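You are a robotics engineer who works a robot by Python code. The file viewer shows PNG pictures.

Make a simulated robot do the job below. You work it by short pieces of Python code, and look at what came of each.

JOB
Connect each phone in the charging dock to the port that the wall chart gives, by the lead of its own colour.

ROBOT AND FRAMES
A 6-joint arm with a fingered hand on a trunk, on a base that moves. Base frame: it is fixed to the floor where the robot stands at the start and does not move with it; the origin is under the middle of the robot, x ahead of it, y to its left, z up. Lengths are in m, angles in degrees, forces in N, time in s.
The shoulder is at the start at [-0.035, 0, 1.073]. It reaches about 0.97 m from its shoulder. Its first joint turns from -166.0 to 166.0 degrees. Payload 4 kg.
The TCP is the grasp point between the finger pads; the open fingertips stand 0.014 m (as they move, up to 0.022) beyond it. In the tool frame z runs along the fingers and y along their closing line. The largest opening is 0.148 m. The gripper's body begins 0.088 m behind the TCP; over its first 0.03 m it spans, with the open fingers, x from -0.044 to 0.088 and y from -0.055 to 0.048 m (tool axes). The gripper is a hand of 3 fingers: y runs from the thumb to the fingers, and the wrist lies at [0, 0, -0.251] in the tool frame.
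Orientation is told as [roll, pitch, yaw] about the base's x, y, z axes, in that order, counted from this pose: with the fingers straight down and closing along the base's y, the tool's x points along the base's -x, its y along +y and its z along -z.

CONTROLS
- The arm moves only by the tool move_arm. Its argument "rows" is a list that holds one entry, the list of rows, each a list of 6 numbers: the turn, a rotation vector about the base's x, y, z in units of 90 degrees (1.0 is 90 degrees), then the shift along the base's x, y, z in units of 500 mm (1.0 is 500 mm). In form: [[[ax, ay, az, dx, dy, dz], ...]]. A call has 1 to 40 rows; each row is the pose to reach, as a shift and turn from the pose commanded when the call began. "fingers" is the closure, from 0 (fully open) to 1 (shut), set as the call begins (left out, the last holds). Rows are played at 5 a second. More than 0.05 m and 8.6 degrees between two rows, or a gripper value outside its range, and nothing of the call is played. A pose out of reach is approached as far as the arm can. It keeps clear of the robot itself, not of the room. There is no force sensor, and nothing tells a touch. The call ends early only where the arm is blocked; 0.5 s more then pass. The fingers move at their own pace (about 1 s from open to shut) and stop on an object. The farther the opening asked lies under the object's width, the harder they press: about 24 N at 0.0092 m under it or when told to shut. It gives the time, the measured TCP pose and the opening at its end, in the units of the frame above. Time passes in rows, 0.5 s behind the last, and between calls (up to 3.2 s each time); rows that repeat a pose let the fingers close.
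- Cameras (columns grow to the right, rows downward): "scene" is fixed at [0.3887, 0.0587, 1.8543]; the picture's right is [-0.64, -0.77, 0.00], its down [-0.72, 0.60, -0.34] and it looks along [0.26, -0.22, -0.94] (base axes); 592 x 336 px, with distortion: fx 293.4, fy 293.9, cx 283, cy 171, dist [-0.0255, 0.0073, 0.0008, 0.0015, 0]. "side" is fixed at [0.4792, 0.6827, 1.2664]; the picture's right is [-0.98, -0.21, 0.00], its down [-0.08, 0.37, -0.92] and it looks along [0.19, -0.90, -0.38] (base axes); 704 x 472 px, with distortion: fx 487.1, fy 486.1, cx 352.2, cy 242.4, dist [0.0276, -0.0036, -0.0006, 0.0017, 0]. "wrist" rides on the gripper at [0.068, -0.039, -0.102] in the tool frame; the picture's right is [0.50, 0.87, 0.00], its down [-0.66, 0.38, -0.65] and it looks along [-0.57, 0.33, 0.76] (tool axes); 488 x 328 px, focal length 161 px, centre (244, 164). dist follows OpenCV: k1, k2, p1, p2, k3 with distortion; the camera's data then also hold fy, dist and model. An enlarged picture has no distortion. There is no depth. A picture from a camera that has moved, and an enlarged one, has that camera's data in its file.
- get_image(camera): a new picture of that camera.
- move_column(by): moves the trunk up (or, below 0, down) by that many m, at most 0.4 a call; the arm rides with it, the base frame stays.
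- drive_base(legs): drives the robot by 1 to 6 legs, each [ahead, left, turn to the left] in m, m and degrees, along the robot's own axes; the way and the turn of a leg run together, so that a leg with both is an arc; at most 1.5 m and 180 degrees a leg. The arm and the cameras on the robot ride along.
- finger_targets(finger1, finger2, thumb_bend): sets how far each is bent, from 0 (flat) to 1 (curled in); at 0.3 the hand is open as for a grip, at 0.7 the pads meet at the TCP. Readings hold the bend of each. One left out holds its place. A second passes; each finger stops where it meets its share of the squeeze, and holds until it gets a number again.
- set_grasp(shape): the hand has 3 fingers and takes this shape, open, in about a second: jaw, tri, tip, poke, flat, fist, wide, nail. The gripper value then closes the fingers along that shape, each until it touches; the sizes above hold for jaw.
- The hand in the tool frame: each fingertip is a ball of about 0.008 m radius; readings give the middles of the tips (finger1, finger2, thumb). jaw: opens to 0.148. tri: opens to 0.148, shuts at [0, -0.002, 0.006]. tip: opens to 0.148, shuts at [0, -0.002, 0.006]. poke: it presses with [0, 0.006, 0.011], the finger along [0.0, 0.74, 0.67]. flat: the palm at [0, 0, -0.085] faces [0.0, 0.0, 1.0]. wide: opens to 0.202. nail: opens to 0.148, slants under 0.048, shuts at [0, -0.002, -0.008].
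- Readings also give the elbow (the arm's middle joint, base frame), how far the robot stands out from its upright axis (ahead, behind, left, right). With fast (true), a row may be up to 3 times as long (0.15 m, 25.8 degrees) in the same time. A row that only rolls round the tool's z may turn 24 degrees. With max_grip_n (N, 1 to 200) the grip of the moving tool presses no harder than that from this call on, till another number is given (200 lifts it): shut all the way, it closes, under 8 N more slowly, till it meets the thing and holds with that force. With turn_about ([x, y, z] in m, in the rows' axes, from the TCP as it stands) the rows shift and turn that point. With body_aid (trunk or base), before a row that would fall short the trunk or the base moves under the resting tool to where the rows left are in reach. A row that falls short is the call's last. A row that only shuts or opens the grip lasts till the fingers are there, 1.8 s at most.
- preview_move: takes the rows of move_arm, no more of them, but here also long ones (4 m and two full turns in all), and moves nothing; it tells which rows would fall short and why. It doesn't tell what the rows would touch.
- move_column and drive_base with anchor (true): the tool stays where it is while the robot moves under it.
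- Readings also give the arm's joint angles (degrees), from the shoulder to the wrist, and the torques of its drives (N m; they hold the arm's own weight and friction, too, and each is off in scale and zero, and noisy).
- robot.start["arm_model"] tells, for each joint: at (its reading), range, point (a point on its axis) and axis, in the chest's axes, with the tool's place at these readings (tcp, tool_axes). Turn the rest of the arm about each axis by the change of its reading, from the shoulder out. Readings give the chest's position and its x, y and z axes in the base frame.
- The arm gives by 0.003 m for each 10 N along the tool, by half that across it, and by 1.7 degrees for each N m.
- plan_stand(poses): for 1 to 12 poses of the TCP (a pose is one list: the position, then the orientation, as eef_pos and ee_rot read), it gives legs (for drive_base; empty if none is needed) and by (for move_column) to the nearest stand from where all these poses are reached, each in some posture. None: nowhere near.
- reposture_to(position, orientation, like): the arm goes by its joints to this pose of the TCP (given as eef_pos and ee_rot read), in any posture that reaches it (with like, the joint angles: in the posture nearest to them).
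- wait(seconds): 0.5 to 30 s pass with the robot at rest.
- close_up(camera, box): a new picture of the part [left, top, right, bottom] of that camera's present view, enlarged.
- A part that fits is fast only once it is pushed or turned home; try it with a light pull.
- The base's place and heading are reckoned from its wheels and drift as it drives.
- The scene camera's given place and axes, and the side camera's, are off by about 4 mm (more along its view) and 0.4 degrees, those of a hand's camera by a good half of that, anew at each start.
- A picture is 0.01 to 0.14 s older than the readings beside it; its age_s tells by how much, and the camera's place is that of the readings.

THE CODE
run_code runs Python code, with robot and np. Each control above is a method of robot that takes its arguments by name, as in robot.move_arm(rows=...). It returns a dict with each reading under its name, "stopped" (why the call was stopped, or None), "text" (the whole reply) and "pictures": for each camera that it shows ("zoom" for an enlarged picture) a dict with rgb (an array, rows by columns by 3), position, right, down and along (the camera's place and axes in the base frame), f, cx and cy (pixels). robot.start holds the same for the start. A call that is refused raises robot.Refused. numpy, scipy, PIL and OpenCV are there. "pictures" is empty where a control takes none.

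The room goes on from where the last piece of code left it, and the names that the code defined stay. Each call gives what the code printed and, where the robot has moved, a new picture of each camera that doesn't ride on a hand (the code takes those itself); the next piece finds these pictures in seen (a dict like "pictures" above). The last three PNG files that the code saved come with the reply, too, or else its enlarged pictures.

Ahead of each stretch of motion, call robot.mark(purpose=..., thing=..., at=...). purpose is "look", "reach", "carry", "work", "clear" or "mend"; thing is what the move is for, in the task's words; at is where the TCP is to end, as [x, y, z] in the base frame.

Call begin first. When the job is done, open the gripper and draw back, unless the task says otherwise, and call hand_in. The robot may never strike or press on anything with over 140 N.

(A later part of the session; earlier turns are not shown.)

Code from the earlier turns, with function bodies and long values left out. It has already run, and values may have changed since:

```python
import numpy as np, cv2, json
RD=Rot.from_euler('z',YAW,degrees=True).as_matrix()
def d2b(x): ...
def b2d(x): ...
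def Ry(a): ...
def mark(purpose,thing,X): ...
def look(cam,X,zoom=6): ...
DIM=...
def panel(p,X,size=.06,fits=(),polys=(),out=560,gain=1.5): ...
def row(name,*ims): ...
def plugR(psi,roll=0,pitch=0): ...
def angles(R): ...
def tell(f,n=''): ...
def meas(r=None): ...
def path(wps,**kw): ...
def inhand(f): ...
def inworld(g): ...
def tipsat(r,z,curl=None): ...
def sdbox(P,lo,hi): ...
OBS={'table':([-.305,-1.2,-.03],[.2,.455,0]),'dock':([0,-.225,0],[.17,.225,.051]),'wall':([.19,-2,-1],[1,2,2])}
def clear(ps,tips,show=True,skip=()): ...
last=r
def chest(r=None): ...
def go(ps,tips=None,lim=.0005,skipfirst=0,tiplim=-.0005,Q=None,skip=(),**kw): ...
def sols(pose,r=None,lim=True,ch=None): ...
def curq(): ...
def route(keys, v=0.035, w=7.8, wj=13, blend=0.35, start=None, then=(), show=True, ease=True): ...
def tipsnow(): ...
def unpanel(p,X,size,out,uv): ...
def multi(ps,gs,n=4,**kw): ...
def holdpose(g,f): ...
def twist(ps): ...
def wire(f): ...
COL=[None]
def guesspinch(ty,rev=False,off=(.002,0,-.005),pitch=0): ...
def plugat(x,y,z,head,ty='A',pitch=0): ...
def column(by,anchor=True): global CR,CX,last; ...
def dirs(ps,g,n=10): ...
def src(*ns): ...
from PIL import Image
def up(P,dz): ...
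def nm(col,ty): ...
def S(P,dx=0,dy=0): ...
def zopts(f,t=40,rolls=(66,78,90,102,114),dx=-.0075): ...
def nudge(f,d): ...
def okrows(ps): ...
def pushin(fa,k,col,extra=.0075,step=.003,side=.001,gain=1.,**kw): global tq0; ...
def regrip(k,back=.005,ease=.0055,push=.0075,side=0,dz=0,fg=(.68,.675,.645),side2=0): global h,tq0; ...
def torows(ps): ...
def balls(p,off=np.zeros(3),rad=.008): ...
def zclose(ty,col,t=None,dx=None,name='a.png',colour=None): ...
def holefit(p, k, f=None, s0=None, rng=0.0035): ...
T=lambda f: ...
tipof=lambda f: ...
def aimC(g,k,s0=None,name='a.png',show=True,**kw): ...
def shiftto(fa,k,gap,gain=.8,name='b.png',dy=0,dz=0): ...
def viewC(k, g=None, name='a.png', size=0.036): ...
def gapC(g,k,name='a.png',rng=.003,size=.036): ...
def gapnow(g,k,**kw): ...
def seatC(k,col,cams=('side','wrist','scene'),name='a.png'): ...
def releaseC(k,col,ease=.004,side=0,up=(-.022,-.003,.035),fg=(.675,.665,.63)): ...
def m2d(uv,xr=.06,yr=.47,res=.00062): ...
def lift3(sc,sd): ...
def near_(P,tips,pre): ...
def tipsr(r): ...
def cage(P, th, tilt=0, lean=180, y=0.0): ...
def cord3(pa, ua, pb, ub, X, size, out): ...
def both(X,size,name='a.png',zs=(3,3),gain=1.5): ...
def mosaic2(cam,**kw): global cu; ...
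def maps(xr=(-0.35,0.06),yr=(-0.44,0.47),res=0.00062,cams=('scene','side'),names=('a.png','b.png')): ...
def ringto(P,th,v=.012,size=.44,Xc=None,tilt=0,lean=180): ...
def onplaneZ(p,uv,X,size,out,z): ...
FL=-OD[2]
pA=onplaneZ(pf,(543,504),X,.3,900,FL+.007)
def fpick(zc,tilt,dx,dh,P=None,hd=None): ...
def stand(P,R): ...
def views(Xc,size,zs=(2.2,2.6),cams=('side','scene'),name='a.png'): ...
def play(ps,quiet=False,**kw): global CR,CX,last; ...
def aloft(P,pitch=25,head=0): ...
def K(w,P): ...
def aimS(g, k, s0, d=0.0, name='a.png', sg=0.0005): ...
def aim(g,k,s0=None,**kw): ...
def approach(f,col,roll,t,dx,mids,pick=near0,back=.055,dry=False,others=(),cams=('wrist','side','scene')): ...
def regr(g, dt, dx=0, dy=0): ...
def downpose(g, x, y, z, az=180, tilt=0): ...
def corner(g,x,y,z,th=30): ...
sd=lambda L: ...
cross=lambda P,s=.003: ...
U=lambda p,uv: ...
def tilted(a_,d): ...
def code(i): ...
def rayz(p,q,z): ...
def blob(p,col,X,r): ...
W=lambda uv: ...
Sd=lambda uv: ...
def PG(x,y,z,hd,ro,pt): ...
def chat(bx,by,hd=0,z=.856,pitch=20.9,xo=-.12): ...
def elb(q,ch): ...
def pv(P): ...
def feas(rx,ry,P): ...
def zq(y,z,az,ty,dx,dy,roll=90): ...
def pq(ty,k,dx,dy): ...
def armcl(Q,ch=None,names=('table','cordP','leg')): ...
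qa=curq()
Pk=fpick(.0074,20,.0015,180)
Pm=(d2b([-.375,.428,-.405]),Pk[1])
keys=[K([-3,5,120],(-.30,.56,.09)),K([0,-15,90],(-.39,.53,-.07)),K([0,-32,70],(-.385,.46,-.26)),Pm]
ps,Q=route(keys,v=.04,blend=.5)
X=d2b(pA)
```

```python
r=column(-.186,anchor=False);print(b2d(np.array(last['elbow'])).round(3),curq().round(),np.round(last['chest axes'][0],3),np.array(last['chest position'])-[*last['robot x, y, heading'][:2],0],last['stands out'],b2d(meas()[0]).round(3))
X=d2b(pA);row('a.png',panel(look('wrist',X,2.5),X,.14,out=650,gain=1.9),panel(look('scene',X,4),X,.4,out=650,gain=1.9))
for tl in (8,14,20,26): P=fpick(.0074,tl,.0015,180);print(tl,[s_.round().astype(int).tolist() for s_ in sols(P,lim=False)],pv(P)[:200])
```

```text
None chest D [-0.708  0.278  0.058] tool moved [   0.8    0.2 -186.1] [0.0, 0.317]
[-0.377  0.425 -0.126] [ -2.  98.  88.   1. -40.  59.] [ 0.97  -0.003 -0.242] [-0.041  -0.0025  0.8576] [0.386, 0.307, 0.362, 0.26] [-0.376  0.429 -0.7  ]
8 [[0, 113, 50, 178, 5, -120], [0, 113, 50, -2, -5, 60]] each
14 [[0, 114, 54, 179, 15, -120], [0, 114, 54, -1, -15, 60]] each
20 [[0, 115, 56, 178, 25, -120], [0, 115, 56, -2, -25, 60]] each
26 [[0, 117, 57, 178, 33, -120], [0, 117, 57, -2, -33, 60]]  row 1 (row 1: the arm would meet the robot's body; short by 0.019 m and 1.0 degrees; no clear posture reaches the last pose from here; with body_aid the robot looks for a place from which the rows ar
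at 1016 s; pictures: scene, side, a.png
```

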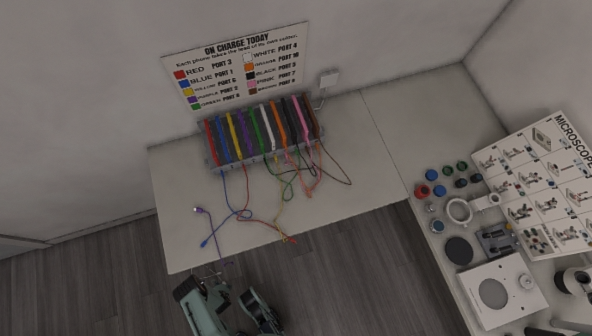

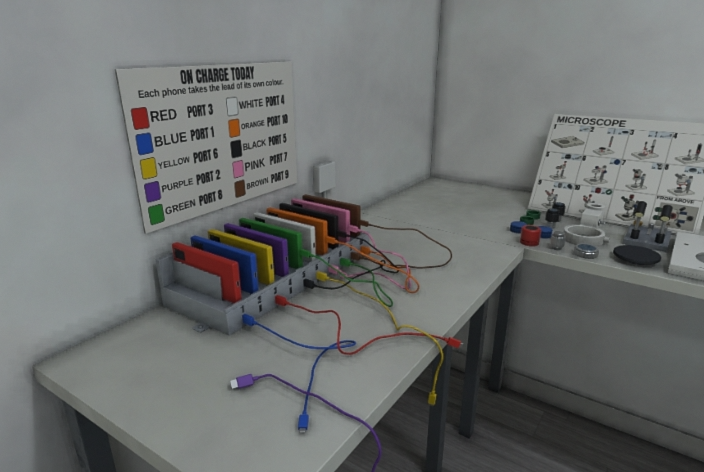

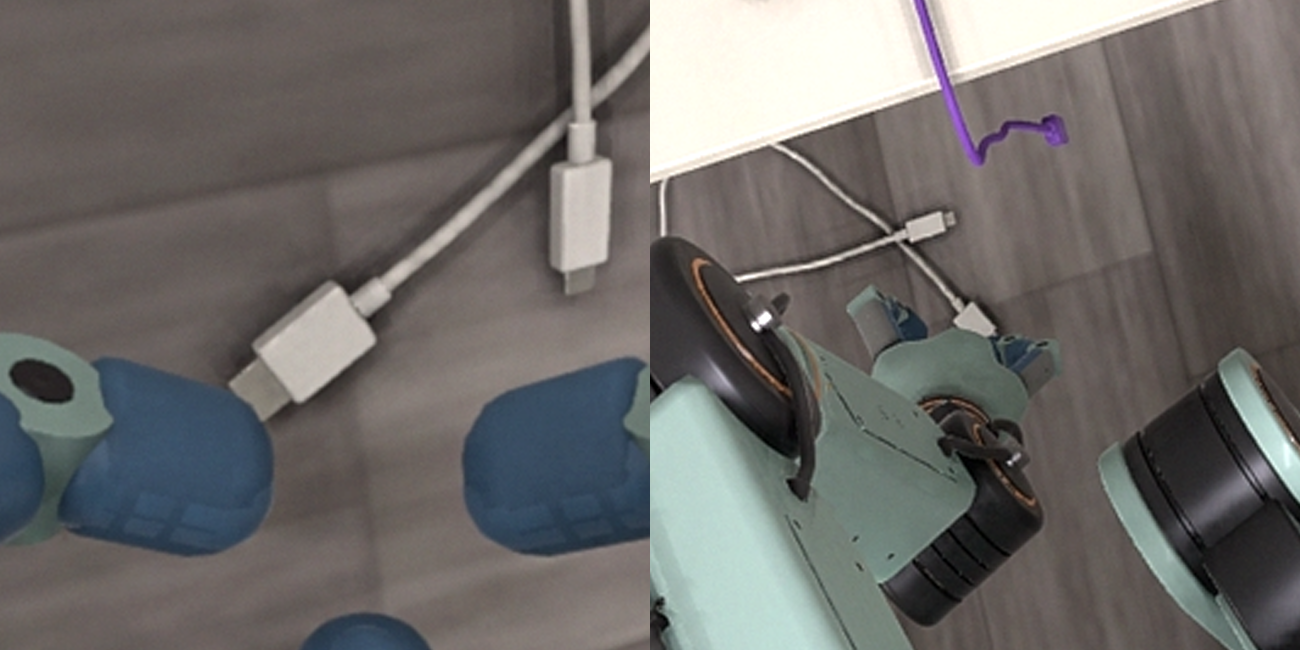

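```python
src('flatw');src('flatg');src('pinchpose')
COL[0]=None;pw=look('wrist',d2b(pA),3.5)
pw0=look('wrist',X,2.5);c_=onplaneZ(pw0,(316,338),X,.14,650,FL+.0079);t_=onplaneZ(pw0,(248,398),X,.14,650,FL+.006);hd=np.degrees(np.arctan2(*(t_-c_)[[1,0]]));print(c_,hd)
gs=[dict(X=d2b([c_[0]+a,c_[1]+b,FL+.004]),R=plugR(hd),ty='A',d=DIM['A']) for a in (-.001,.001) for b in (-.001,.001)]
fW=multi([pw],gs,n=3,spread=(.0008,3),sig=(.003,.003,.002,.05,.05,.15));tell(fW)
row('a.png',panel(pw,fW['X'],.06,[fW],out=500,gain=1.7))
```

```text
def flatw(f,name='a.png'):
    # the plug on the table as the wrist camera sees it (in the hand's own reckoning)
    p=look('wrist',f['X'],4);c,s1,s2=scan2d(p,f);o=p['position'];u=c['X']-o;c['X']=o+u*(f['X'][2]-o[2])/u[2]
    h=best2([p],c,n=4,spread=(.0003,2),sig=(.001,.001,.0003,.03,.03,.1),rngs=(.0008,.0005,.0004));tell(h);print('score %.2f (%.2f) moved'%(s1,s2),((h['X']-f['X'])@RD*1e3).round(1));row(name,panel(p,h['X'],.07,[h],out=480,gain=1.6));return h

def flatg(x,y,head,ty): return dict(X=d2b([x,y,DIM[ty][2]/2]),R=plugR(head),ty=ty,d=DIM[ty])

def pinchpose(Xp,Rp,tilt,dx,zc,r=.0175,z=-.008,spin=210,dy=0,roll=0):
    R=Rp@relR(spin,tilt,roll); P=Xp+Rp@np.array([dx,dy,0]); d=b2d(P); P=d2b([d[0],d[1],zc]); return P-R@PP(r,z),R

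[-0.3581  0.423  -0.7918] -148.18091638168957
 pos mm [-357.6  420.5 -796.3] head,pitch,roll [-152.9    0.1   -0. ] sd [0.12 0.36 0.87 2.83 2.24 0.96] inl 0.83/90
at 1016 s; pictures: a.png
```

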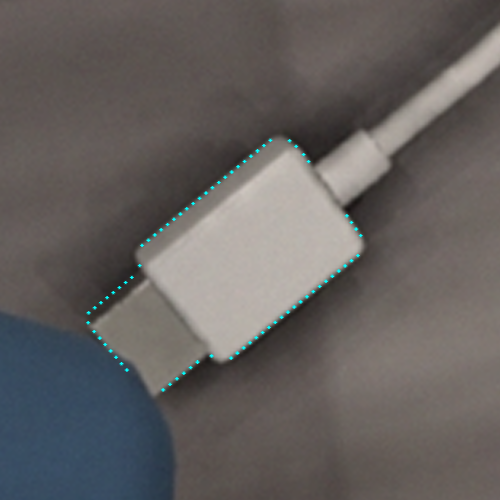

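```python
TL=17
def fp_(f,zc): return fpick(f['X'][2]-.00395+zc,TL,.0015,180,P=b2d(f['X']),hd=angles(f['R'])[0])
fW['X'][2]=.00395
hv=fp_(fW,.024);print(b2d(hv[0]),[s_.round().tolist() for s_ in sols(hv,lim=False)],pv(fp_(fW,.005))[:100])
ps,Q=route([up(hv,.025),hv],v=.02,blend=.3);assert okrows(ps);go(ps,Q=Q)
pw2=look('wrist',fW['X'],3.5);h=multi([pw2],[fW]+[dict(fW,X=fW['X']+pw2['right']*a+pw2['down']*b) for a in (-.0015,.0015) for b in (-.0015,.0015)],n=3,spread=(.0005,2),sig=(.003,.003,.003,.05,.05,.1));tell(h)
h2=multi([pw2,pw],[h],n=3,spread=(.0003,2),off=.0005,sig=(.003,.003,.003,.05,.05,.1));tell(h2)
row('a.png',panel(pw2,h['X'],.07,[h],out=600,gain=1.7))
```

```text
[-0.3473  0.4258 -0.78  ] [[1.0, 110.0, 62.0, 175.0, 23.0, -121.0], [1.0, 110.0, 62.0, -5.0, -23.0, 59.0]] each
rows 7 keys [[1, -40, 59], [-4, -26, 58], [-5, -23, 59]] later []

t 1017.8  D [-347.3  425.8 -780. ] read-cmd [-1.1 -1.3 -1.1] bend [0.67, 0.68, 0.56] tips [[19.6, 10.6, -8.4], [-19.5, 10.4, -7.9], [0.3, -21.8, -8.2]] F [ 5.2  0.  -9.9]
 pos mm [-357.3  420.7 -796.2] head,pitch,roll [-152.2   -0.7    0. ] sd [0.12 0.28 0.48 2.13 1.31 0.7 ] inl 0.92/76
 pos mm [-357.3  420.5 -796.4] head,pitch,roll [-152.4   -0.6   -0.5] sd [0.11 0.27 0.43 2.16 1.13 0.58] inl 0.83/166
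at 1018 s; pictures: scene, side, a.png
```

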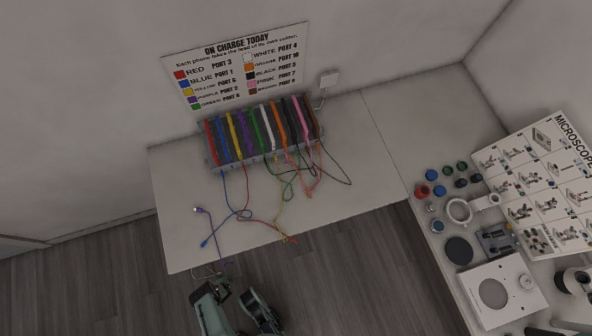

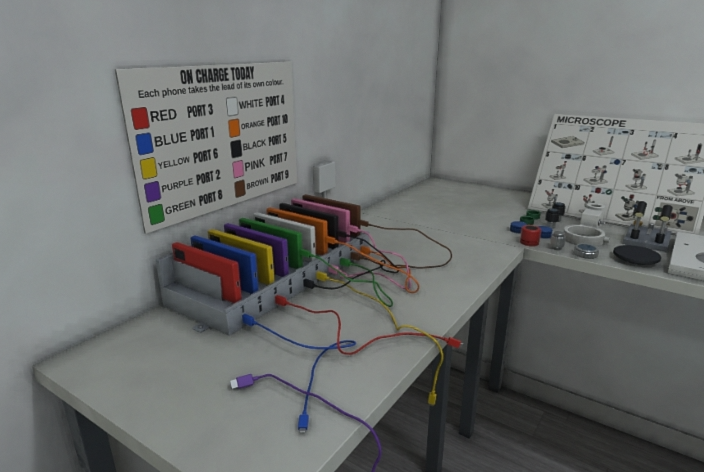

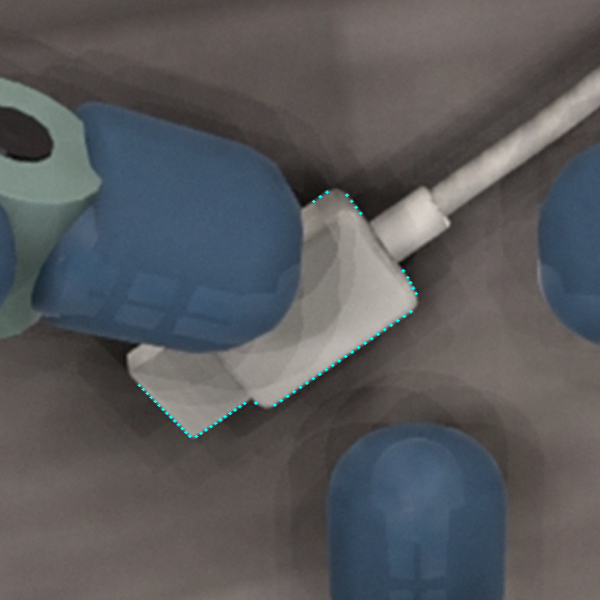

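```python
fW=dict(h2);fW['X']=fW['X'].copy();fW['X'][2]=.00395
ps,Q=route([fp_(fW,.017),fp_(fW,.0098)],v=.007,blend=.15,show=False);P=fp_(fW,.0074);assert okrows(ps+[P])
go(ps,Q=Q,quiet=True);tq0=last['joint torques'];play([P]*3,fingers=.92,max_grip_n=8)
play(path([(P[0]+np.array([0,0,.014]),P[1])],v=.005));print('chord',np.linalg.norm(tipsnow()[2]-tipsnow()[1]).round(4))
g0=guesspinch('A',True,(0,0,-.007));pw=look('wrist',g0['X'],3.5)
h=multi([pw],[g0,dict(fW,X=fW['X']+np.array([0,0,.012])),fW],n=4,spread=(.001,5));tell(h);row('a.png',panel(pw,h['X'],.07,[h],out=600,gain=1.7))
```

```text
t 1019.9  D [-347.   425.9 -796.6] read-cmd [-1.4  1.4  0.4] bend [0.75, 0.71, 0.58] tips [[8.8, 5.2, -12.1], [-12.3, 10.4, -9.0], [0.2, -16.2, -9.1]] F [-2.  -0.6  6.7]
t 1021.4  D [-347.   425.9 -782.6] read-cmd [-0.9 -0.5  0.4] bend [0.76, 0.71, 0.58] tips [[6.8, 3.4, -12.6], [-13.1, 8.9, -8.3], [0.0, -16.6, -7.8]] F [-0.9 -0.5  4.6]
chord 0.0287
 pos mm [-356.3  420.7 -782.6] head,pitch,roll [-147.8    2.1    2.3] sd [0.14 0.37 0.69 2.43 2.1  1.08] inl 0.85/55
at 1022 s; pictures: scene, side, a.png
```

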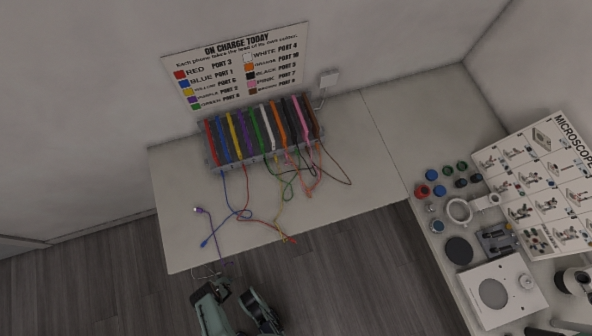

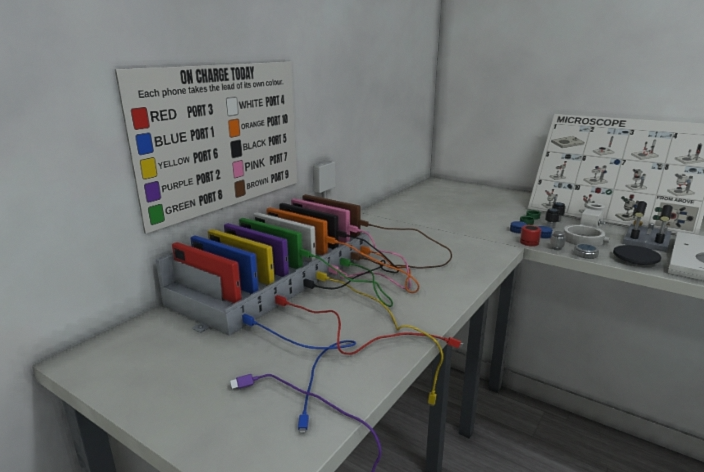

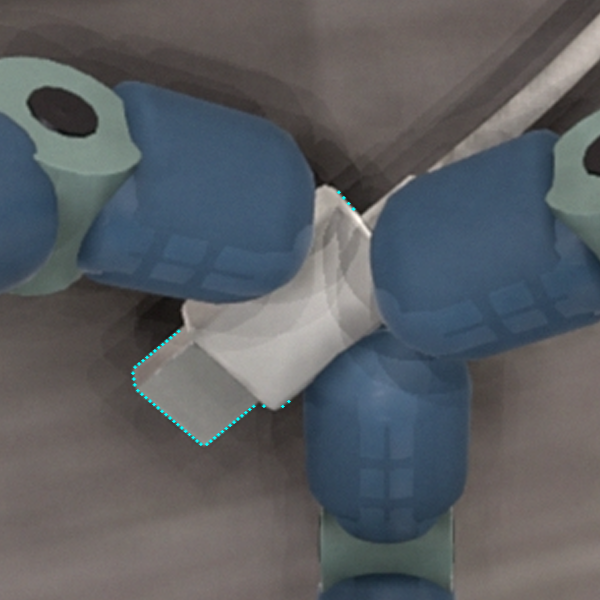

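```python
g=inhand(h);X0,R0c=meas()
ps,Q=route([(X0+np.array([0,0,.03]),R0c),(d2b([-.385,.428,-.705]),R0c)],v=.02,blend=.3);assert okrows(ps);go(ps,Q=Q,quiet=True);print(armcl(Q[-1:]))
r=column(.296,anchor=False);print(b2d(np.array(last['elbow'])).round(3),curq().round(),b2d(meas()[0]).round(3),last['text'][:200])
X=meas()[0];p=robot.get_image(camera='wrist')['pictures']['wrist'];Image.fromarray(np.clip(p['rgb']*1.4,0,255).astype(np.uint8)).resize((976,656),Image.BICUBIC).save('a.png')
```

```text
rows 7 keys [[-5, -23, 59], [-5, -27, 58], [-1, -36, 57]] later []

{'table': (np.float64(0.037), 0), 'cordP': (np.float64(0.043), 0), 'leg': (np.float64(0.117), 0)}
None chest D [-0.713  0.277  0.351] tool moved [ -3.1  -0.2 295. ] [-0.296, 0.021]
[-0.382  0.423  0.168] [ -2. 106.  86.  -2. -36.  59.] [-0.388  0.428 -0.41 ] t: 1027.7
eef_pos: [0.5549, 0.3551, 0.3901]
ee_rot: [8.2, 14.7, -144.2]
opening: 0.0153
shape: nail
bend: [0.76, 0.71, 0.58]
fingertips: [[0.0068, 0.0034, -0.0126], [-0.0139, 0.0092, -0.0078], [0.0, -
at 1028 s; pictures: scene, side, a.png
```

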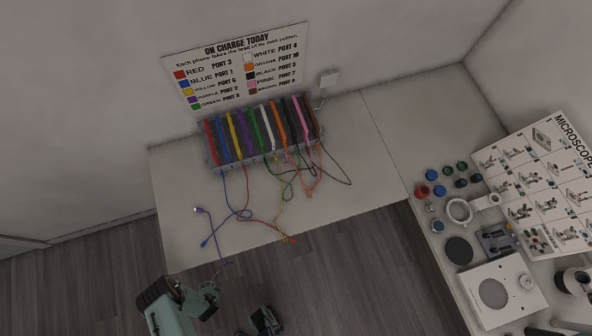

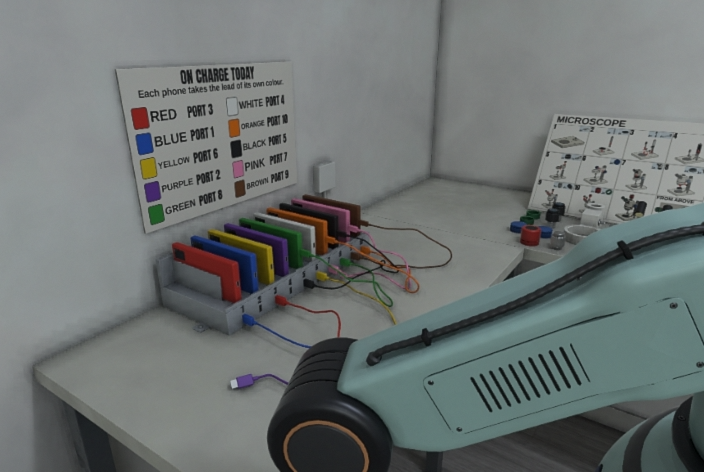

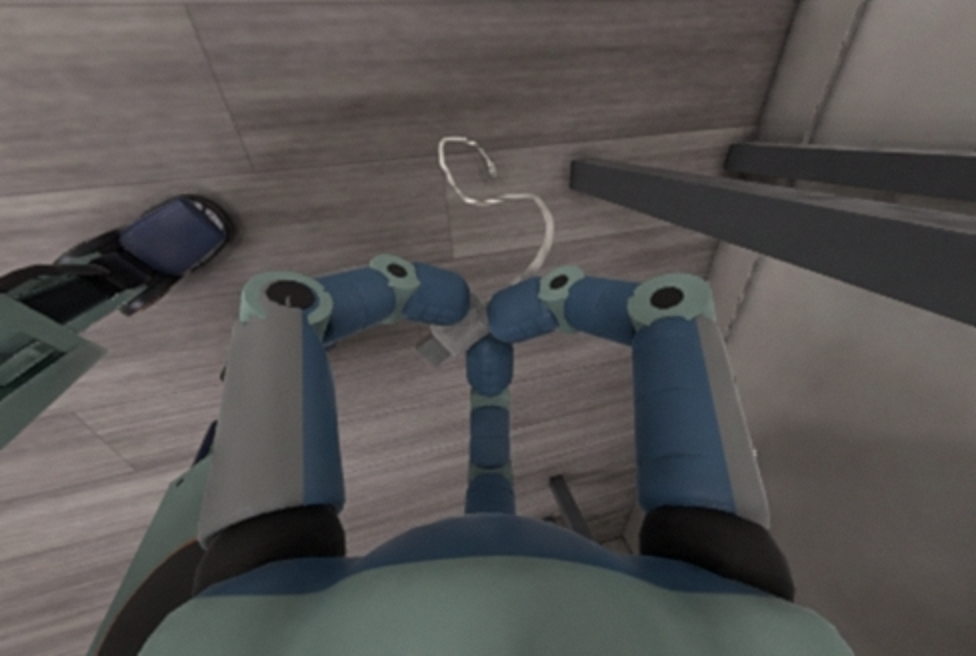

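```python
qa=curq()
keys=[K([-2,-30,59],(-.395,.45,-.25)),K([-2,-8,59],(-.395,.46,-.06)),K([-2,18,59],(-.385,.43,.10))]
ps,Q=route(keys,v=.03,blend=.5);print(Q.min(0).round(),Q.max(0).round(),okrows(ps),armcl(Q));clear(ps,tipsnow());dirs(ps,g,4)
assert okrows(ps) and min(v[0] for v in armcl(Q).values())>.02
go(ps,Q=Q,lim=.015)
X=meas()[0]-np.array([0,0,.38]);row('a.png',panel(look('wrist',X,2.5),X,.35,out=650,gain=1.9),panel(look('scene',X,4),X,.35,out=650,gain=1.9))
```

```text
rows 20 keys [[-2, -36, 59], [-2, -30, 59], [-2, -8, 59], [-2, 18, 59]] later []
[ -7.  19.  88.  -2. -35.  59.] [ -2. 105. 137.  -2.  18.  59.] True {'table': (np.float64(0.042), 2), 'cordP': (np.float64(0.066), 0), 'leg': (np.float64(0.169), 1)}

[[[-8, -5, 0], [5, -8, 0]], [[-8, -6, 2], [6, -8, 0]], [[-8, -6, 3], [6, -8, 0]], [[-8, -6, 3], [6, -8, 0]]]

t 1036.0  D [-385.  430.  100.] read-cmd [ 4.1 -1.2  0.8] bend [0.76, 0.71, 0.58] tips [[6.8, 3.4, -12.6], [-14.4, 8.6, -7.4], [0.0, -16.6, -7.8]] F [ 0.3  0.5 -2. ]
at 1036 s; pictures: scene, side, a.png
```

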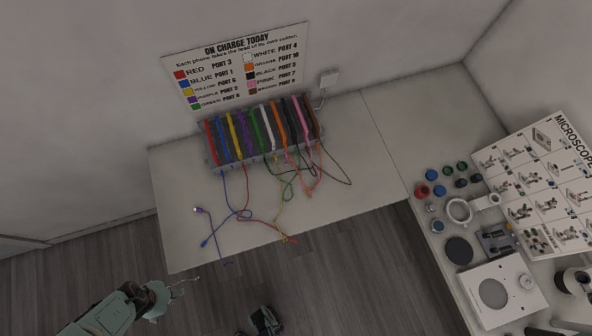

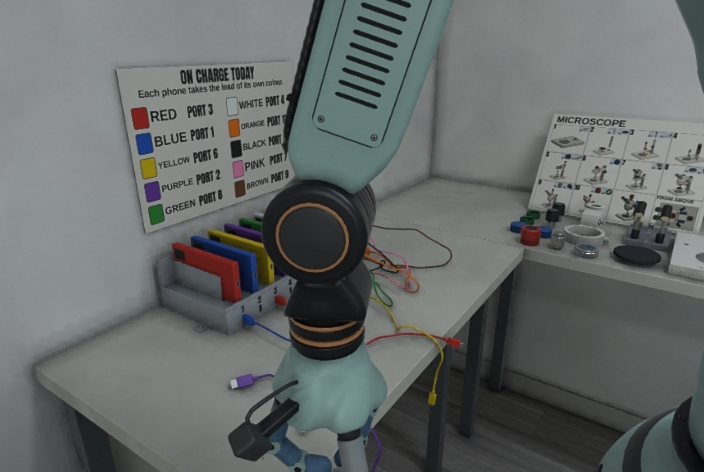

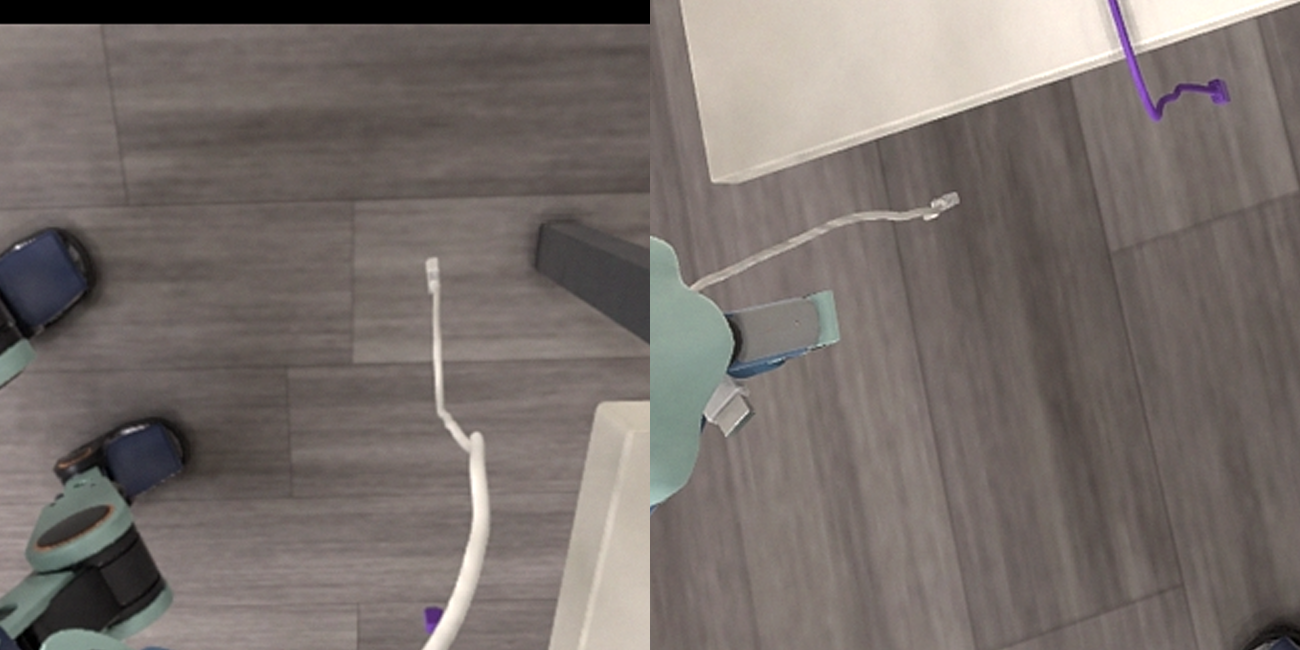

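```python
X=d2b([-.35,.46,-.32]);pw,pC=look('wrist',X,6),look('scene',X,6)
row('a.png',panel(pw,X,.2,out=700,gain=1.9),panel(pC,X,.2,out=700,gain=1.9));print((pw['right']@RD).round(2),(pw['down']@RD).round(2),(pC['right']@RD).round(2),(pC['down']@RD).round(2))
```

```text
[ 1.   -0.03 -0.  ] [-0.02 -0.75  0.66] [-0.3  -0.95 -0.  ] [-0.9   0.28 -0.34]
at 1039 s; pictures: a.png
```

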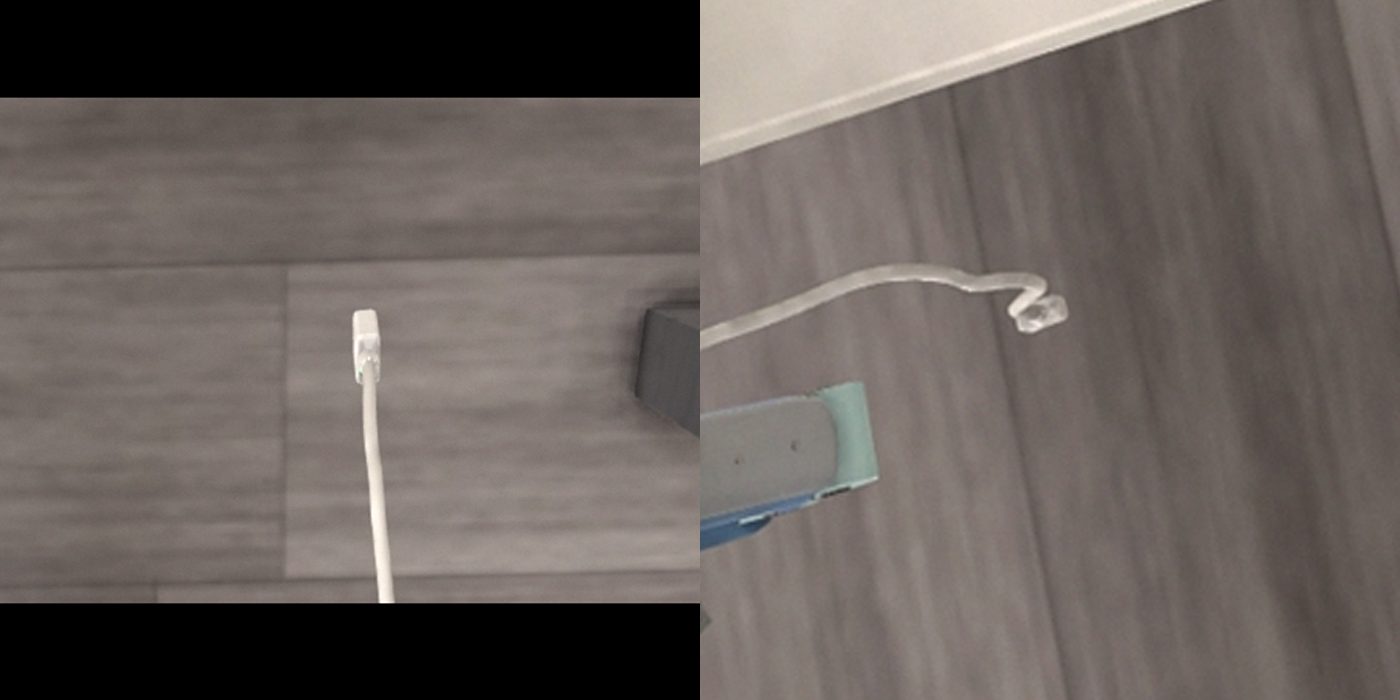

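```python
hh=inworld(g);pw=look('wrist',hh['X'],3.5);h=multi([pw],[hh,dict(hh,R=hh['R']@Ry(-15)),dict(hh,R=hh['R']@Ry(-30))],n=4,spread=(.001,5));tell(h);print(angles(hh['R']).round())
row('b.png',panel(pw,h['X'],.07,[h],out=500,gain=1.5))
keys=[plugat(-.39,.385,.105,255,'A',8),plugat(-.33,.365,.10,280,'A',5),plugat(-.10,.362,.05,282,'A',0),plugat(-.025,.362,.009,282,'A',0)]
ks_=[holdpose(g,k_) for k_ in keys];print([S(k_) for k_ in ks_])
ps,Q=route(ks_,v=.025,blend=.35);print(twist(ps),Q.min(0).round(),Q.max(0).round(),okrows(ps),armcl(Q));clear(ps,tipsnow());None
```

```text
pos mm [-394.9  423.6  101.8] head,pitch,roll [-151.    23.8    0.8] sd [0.17 0.54 0.96 3.05 2.2  1.24] inl 0.73/56
[-147.   20.    1.]
[[[11, 17, 144, 53, 14, -50], [11, 17, 144, -127, -14, 130]], [[18, 24, 131, 37, 27, -65], [18, 24, 131, -143, -27, 115]], [[22, 53, 78, 27, 51, -55], [22, 53, 78, -153, -51, 125]], [[22, 69, 49, 23, 63, -48], [22, 69, 49, -157, -63, 132]]]
rows 27 keys [[-2, 18, 59], [53, 14, -50], [37, 27, -65], [27, 51, -55], [23, 63, -48]] later []
(71, 75) [ -3.  17.  49.  -0.  15. -64.] [ 22.  69. 143.  49.  63.  56.] True {'table': (np.float64(0.181), 26), 'cordP': (np.float64(0.256), 15), 'leg': (np.float64(0.216), 26)}
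table:7.7 f2L1@26 | table:2.4 nail2@26
at 1039 s; pictures: scene, side, b.png
```

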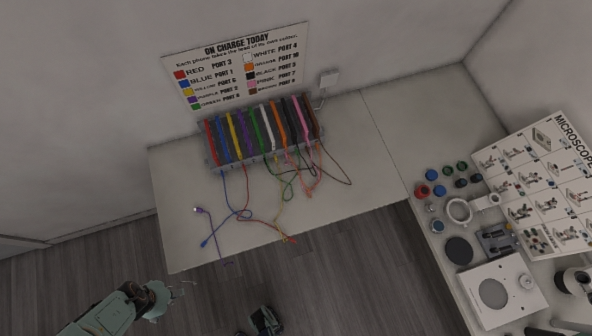

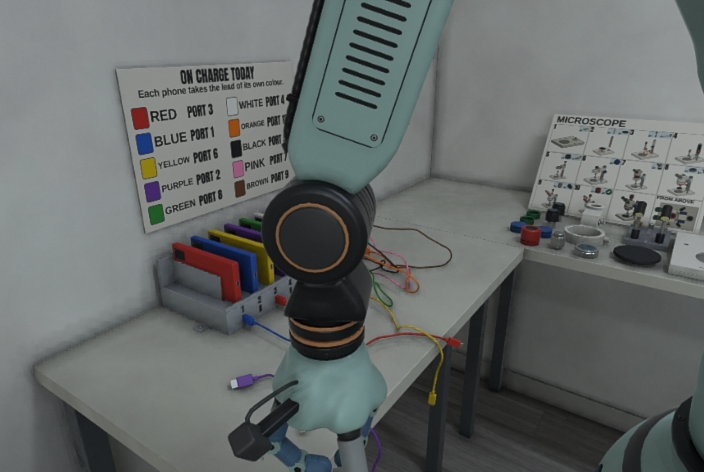

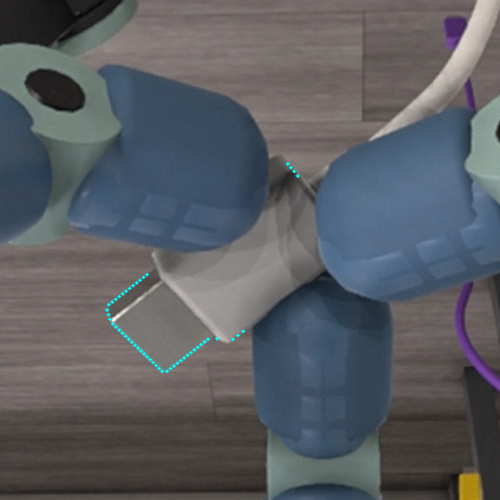

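```python
ks2=[K([8,21,0],(-.382,.385,.105)),K([18,30,-45],(-.32,.368,.10))]+ks_[2:]
ps,Q=route(ks2,v=.025,blend=.35);print(Q.min(0).round(),Q.max(0).round());dirs(ps,g,6);assert okrows(ps)
mark('mend',nm('white','A'),ks2[-1][0]);go(ps,Q=Q)
X=d2b([-.2,.37,-.03]);row('a.png',panel(look('wrist',X,1.3),X,.5,out=650,gain=1.5),panel(look('side',X,2),X,.5,out=650,gain=1.5))
```

```text
rows 24 keys [[-2, 18, 59], [8, 21, 0], [18, 30, -45], [27, 51, -55], [23, 63, -48]] later []
[ -3.  19.  49.  -2.  18. -54.] [ 22.  69. 138.  26.  63.  56.]
[[[-8, -5, 3], [6, -8, 0]], [[-4, -8, 3], [9, -4, 0]], [[1, -10, 2], [10, 0, -1]], [[2, -10, 1], [10, 2, -1]], [[2, -10, 1], [10, 2, 0]], [[2, -10, 0], [10, 2, 0]]]
table:7.7 f2L1@23 | table:2.4 nail2@23
t 1044.1  D [-26.7 372.6   9.3] read-cmd [1.4 0.7 1. ] bend [0.76, 0.71, 0.58] tips [[6.8, 3.4, -12.6], [-15.0, 8.8, -7.8], [0.0, -16.6, -7.8]] F [ -0.2   3.6 -17.5]
at 1044 s; pictures: scene, side, a.png
```

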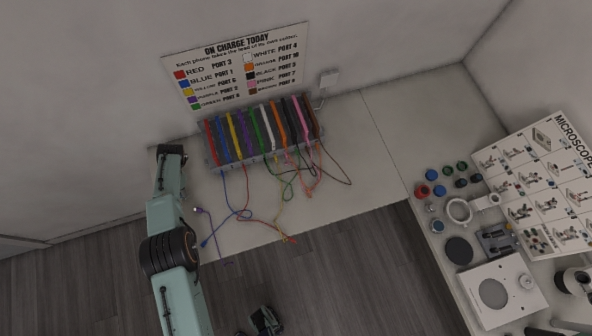

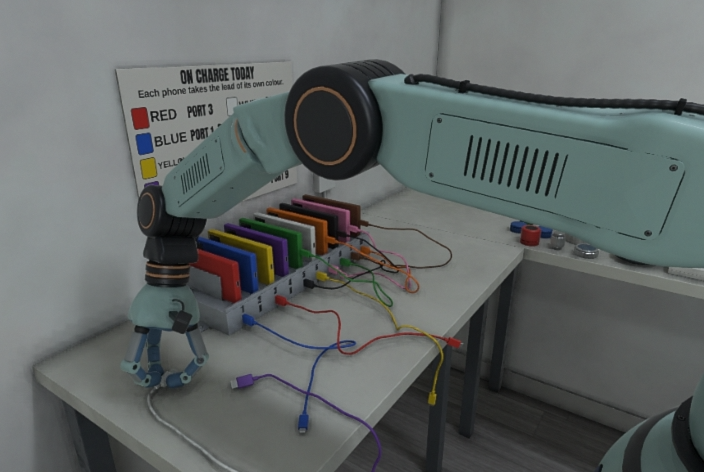

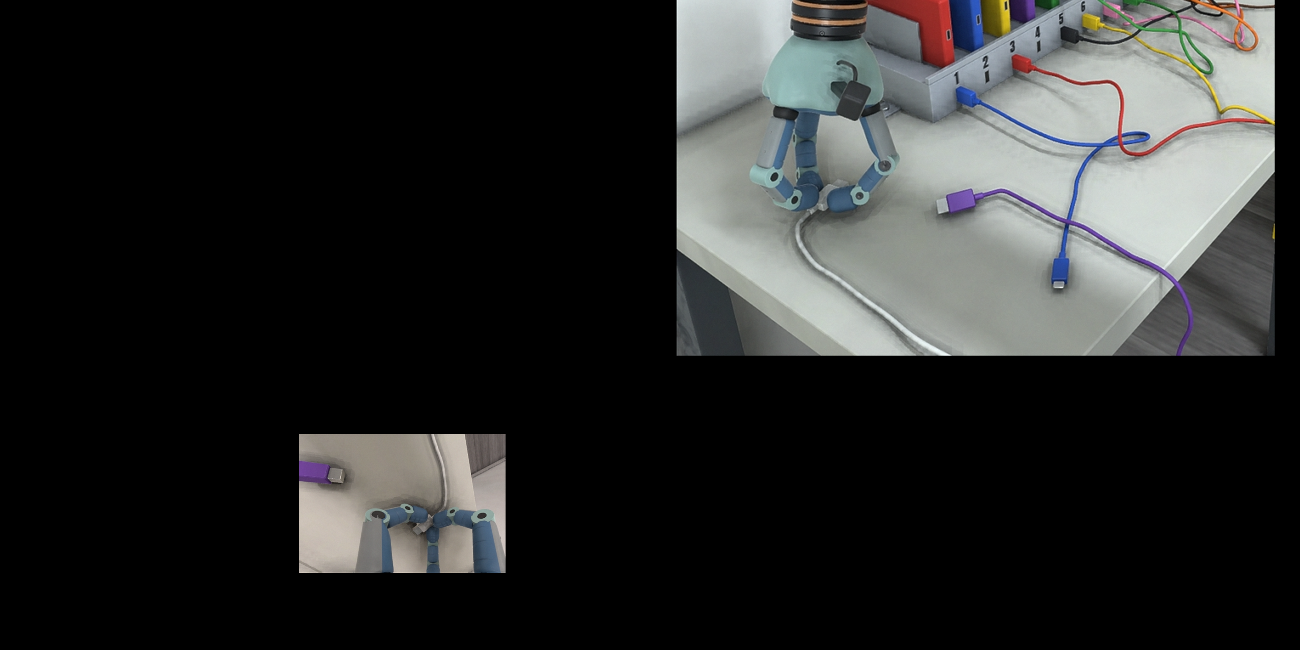

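```python
maps(xr=(-.40,.06),yr=(.15,.6),res=.0007)
row('a.png',np.array(Image.open('a.png')),np.array(Image.open('b.png')));Image.new('RGB',(8,8)).save('b.png')
```

```text
at 1045 s; pictures: a.png, b.png
```

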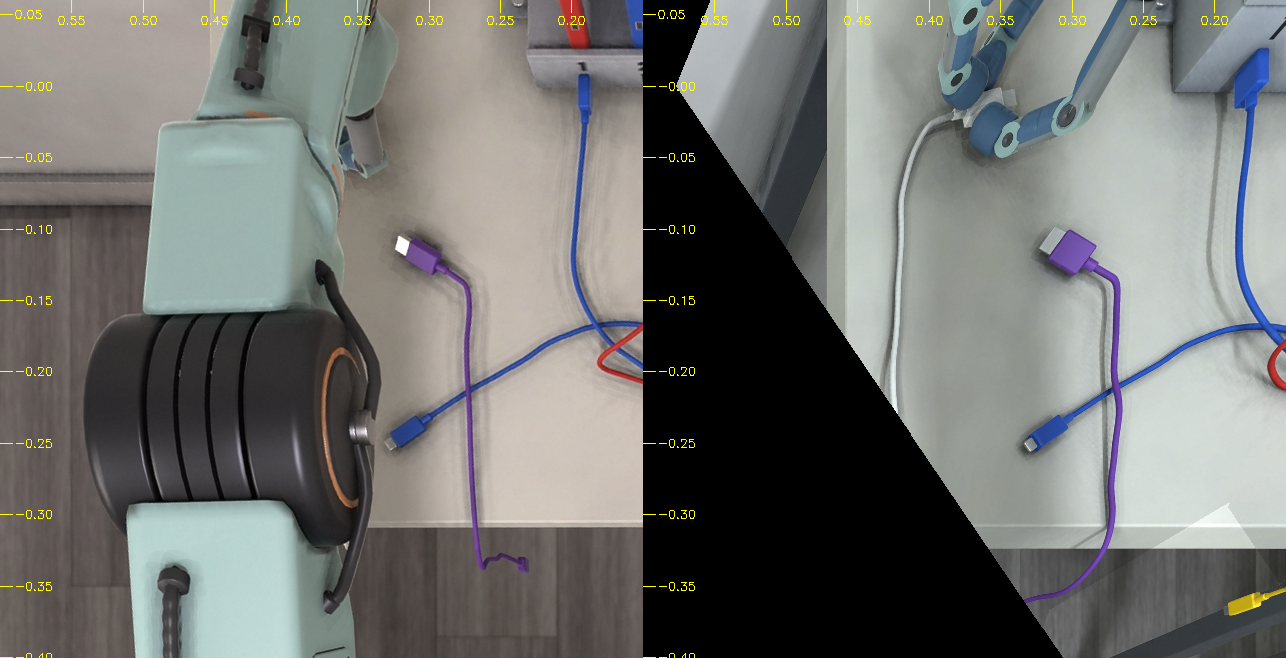

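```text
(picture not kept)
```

```python
X0,R0c=meas();qa=curq();mark('clear',nm('white','A'),X0+np.array([0,0,.05]))
play([(X0-np.array([0,0,.002]),R0c)]*2,fingers=.80,max_grip_n=200,quiet=True)
X=meas()[0];row('b.png',panel(look('wrist',X,2.5),X,.1,out=500,gain=1.5),panel(look('side',X,4),X,.16,out=500,gain=1.5))
ps,Q=route([(X0+np.array([0,0,.03]),R0c),K([15,42,-30],(-.14,.36,.11)),K([5,22,0],(-.36,.36,.09))],v=.03,blend=.3);print(Q.max(0).round());assert okrows(ps);go(ps,Q=Q,tips=tipsat(.025,0),skipfirst=1,tiplim=-.008)
X=d2b([-.32,.42,-.1]);row('a.png',panel(look('wrist',X,2),X,.25,out=650,gain=1.5),panel(look('scene',X,4),X,.3,out=650,gain=1.5))
```

```text
rows 15 keys [[23, 63, -48], [23, 64, -48], [15, 42, -30], [5, 22, 0]] later []
[ 22.  69. 134.  23.  63.   0.]
table:27.2 f2L1@0 | table:16.5 nail2@0
t 1050.5  D [-360.  360.   90.] read-cmd [1.3 0.9 2. ] bend [0.67, 0.67, 0.55] tips [[20.3, 11.4, -8.1], [-20.0, 11.2, -7.8], [0.2, -23.0, -8.1]] F [ 1.  -0.7 -5.3]
at 1051 s; pictures: scene, side, b.png, a.png
```

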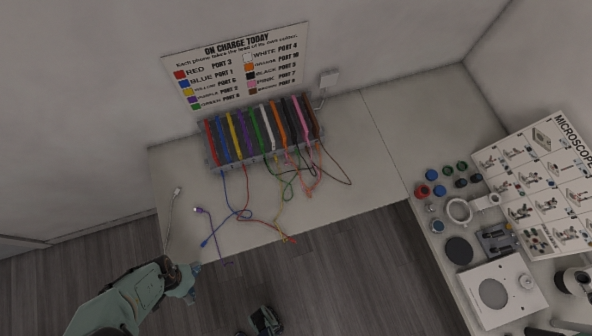

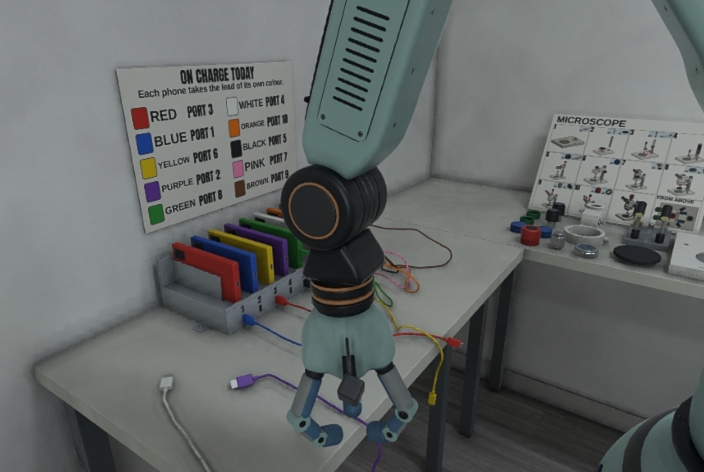

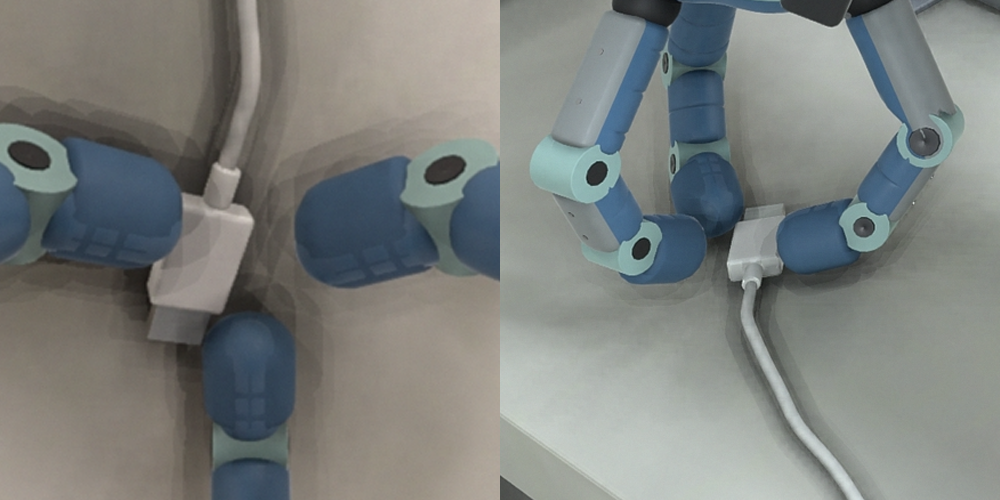

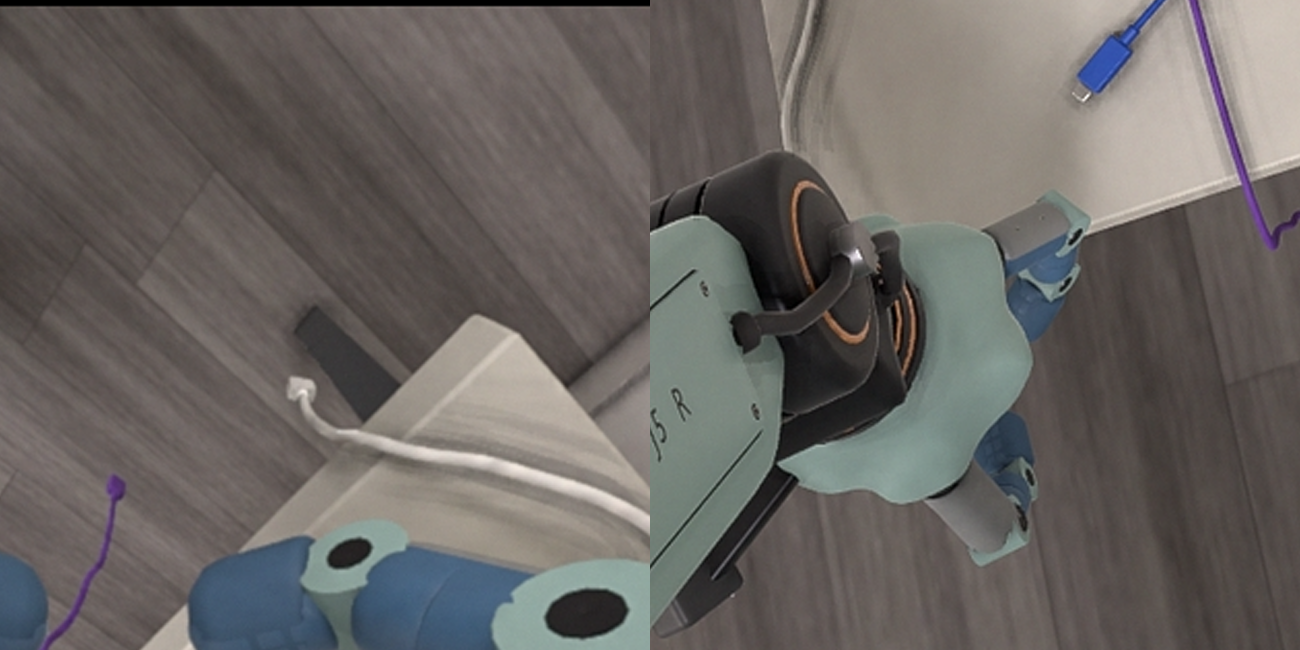

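```python
pw0=look('wrist',X,2);q_=unpanel(pw0,X,.25,650,(300,388));Xh=d2b(rayz(pw0,q_,-.11));print(b2d(Xh).round(3),rayz(pw0,q_,-.15).round(3),b2d(pw0['position']).round(3))
pw=look('wrist',Xh,6);row('a.png',panel(pw,Xh,.07,out=700,gain=1.4),panel(look('wrist',d2b([-.28,.43,0]),3),d2b([-.28,.43,0]),.14,out=700,gain=1.4));print((pw['right']@RD).round(2),(pw['down']@RD).round(2))
```

```text
[-0.308  0.398 -0.11 ] [-0.296  0.394 -0.15 ] [-0.399  0.422  0.194]
[ 0.8   0.6  -0.06] [ 0.5  -0.6   0.62]
at 1051 s; pictures: a.png
```

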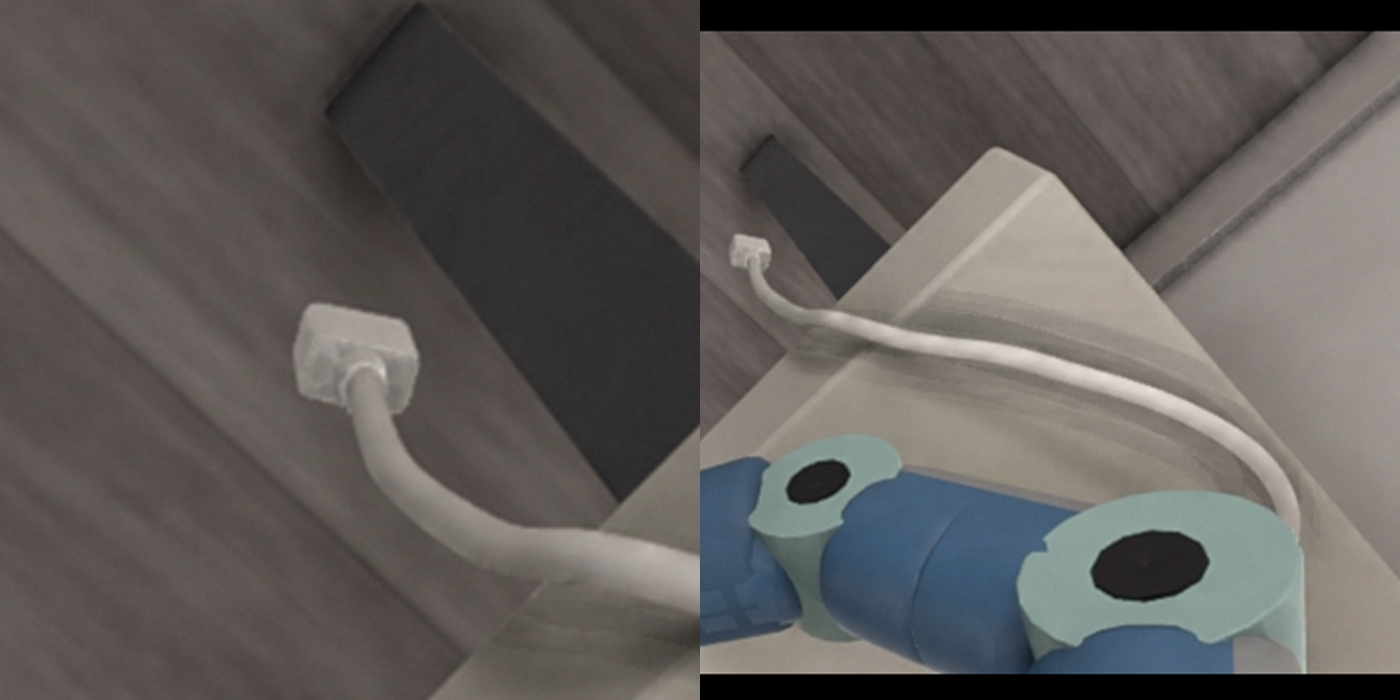

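```python
COL[0]=None;q_=unpanel(pw,Xh,.07,700,(355,350));gs=[]
for z_ in (-.10,-.12,-.14,-.16):
    Xg=d2b(rayz(pw,q_,z_));u=(Xg-pw['position']);u/=np.linalg.norm(u)
    for a in (0,6,12):
        x_=u*np.cos(np.radians(a))-pw['down']*np.sin(np.radians(a));x_/=np.linalg.norm(x_);y_=RD@np.array([-.87,-.49,0]);y_-=x_*(y_@x_);y_/=np.linalg.norm(y_)
        gs.append(dict(X=Xg,R=np.c_[x_,y_,np.cross(x_,y_)],ty='C',d=DIM['C']))
f=multi([pw],gs,n=3,spread=(.0006,3),sig=(.01,.01,.02,.15,.15,.15));tell(f);print((RD.T@f['R']).T[:2].round(2).tolist())
row('a.png',panel(pw,f['X'],.04,[f],out=500,gain=1.4),panel(pw,f['X'],.04,[],wire(f),out=500,gain=1.4));zopts(f,34,(66,78,90,102),-.0067);print(curq().round())
```

```text
pos mm [-296.7  394.5 -143.8] head,pitch,roll [   4.   -82.1 -114.4] sd [5.03 0.49 0.77 1.73 0.7  0.79] inl 1.00/29
[[0.14, 0.01, -0.99], [-0.87, -0.47, -0.13]]
0 66 (42.8, 'f3L0', 'cordP') [[-9, 90, 122, -154, 98, 106], [-9, 90, 122, 26, -98, -74]] wrist [-0.53  0.39 -0.02]
0 78 (35.9, 'f3L0', 'cordP') [[2, 91, 123, 5, -104, -88]] wrist [-0.52  0.35 -0.02]
0 90 (27.4, 'f3L0', 'cordP') [[14, 91, 123, -16, -102, -104]] wrist [-0.51  0.31 -0.02]
0 102 (11.0, 'palm', 'cordP') [[24, 89, 122, 145, 93, 65], [24, 89, 122, -35, -93, -115]] wrist [-0.49  0.27 -0.02]
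[ 10.  23. 134.   5.  22.   0.]
at 1051 s; pictures: a.png
```

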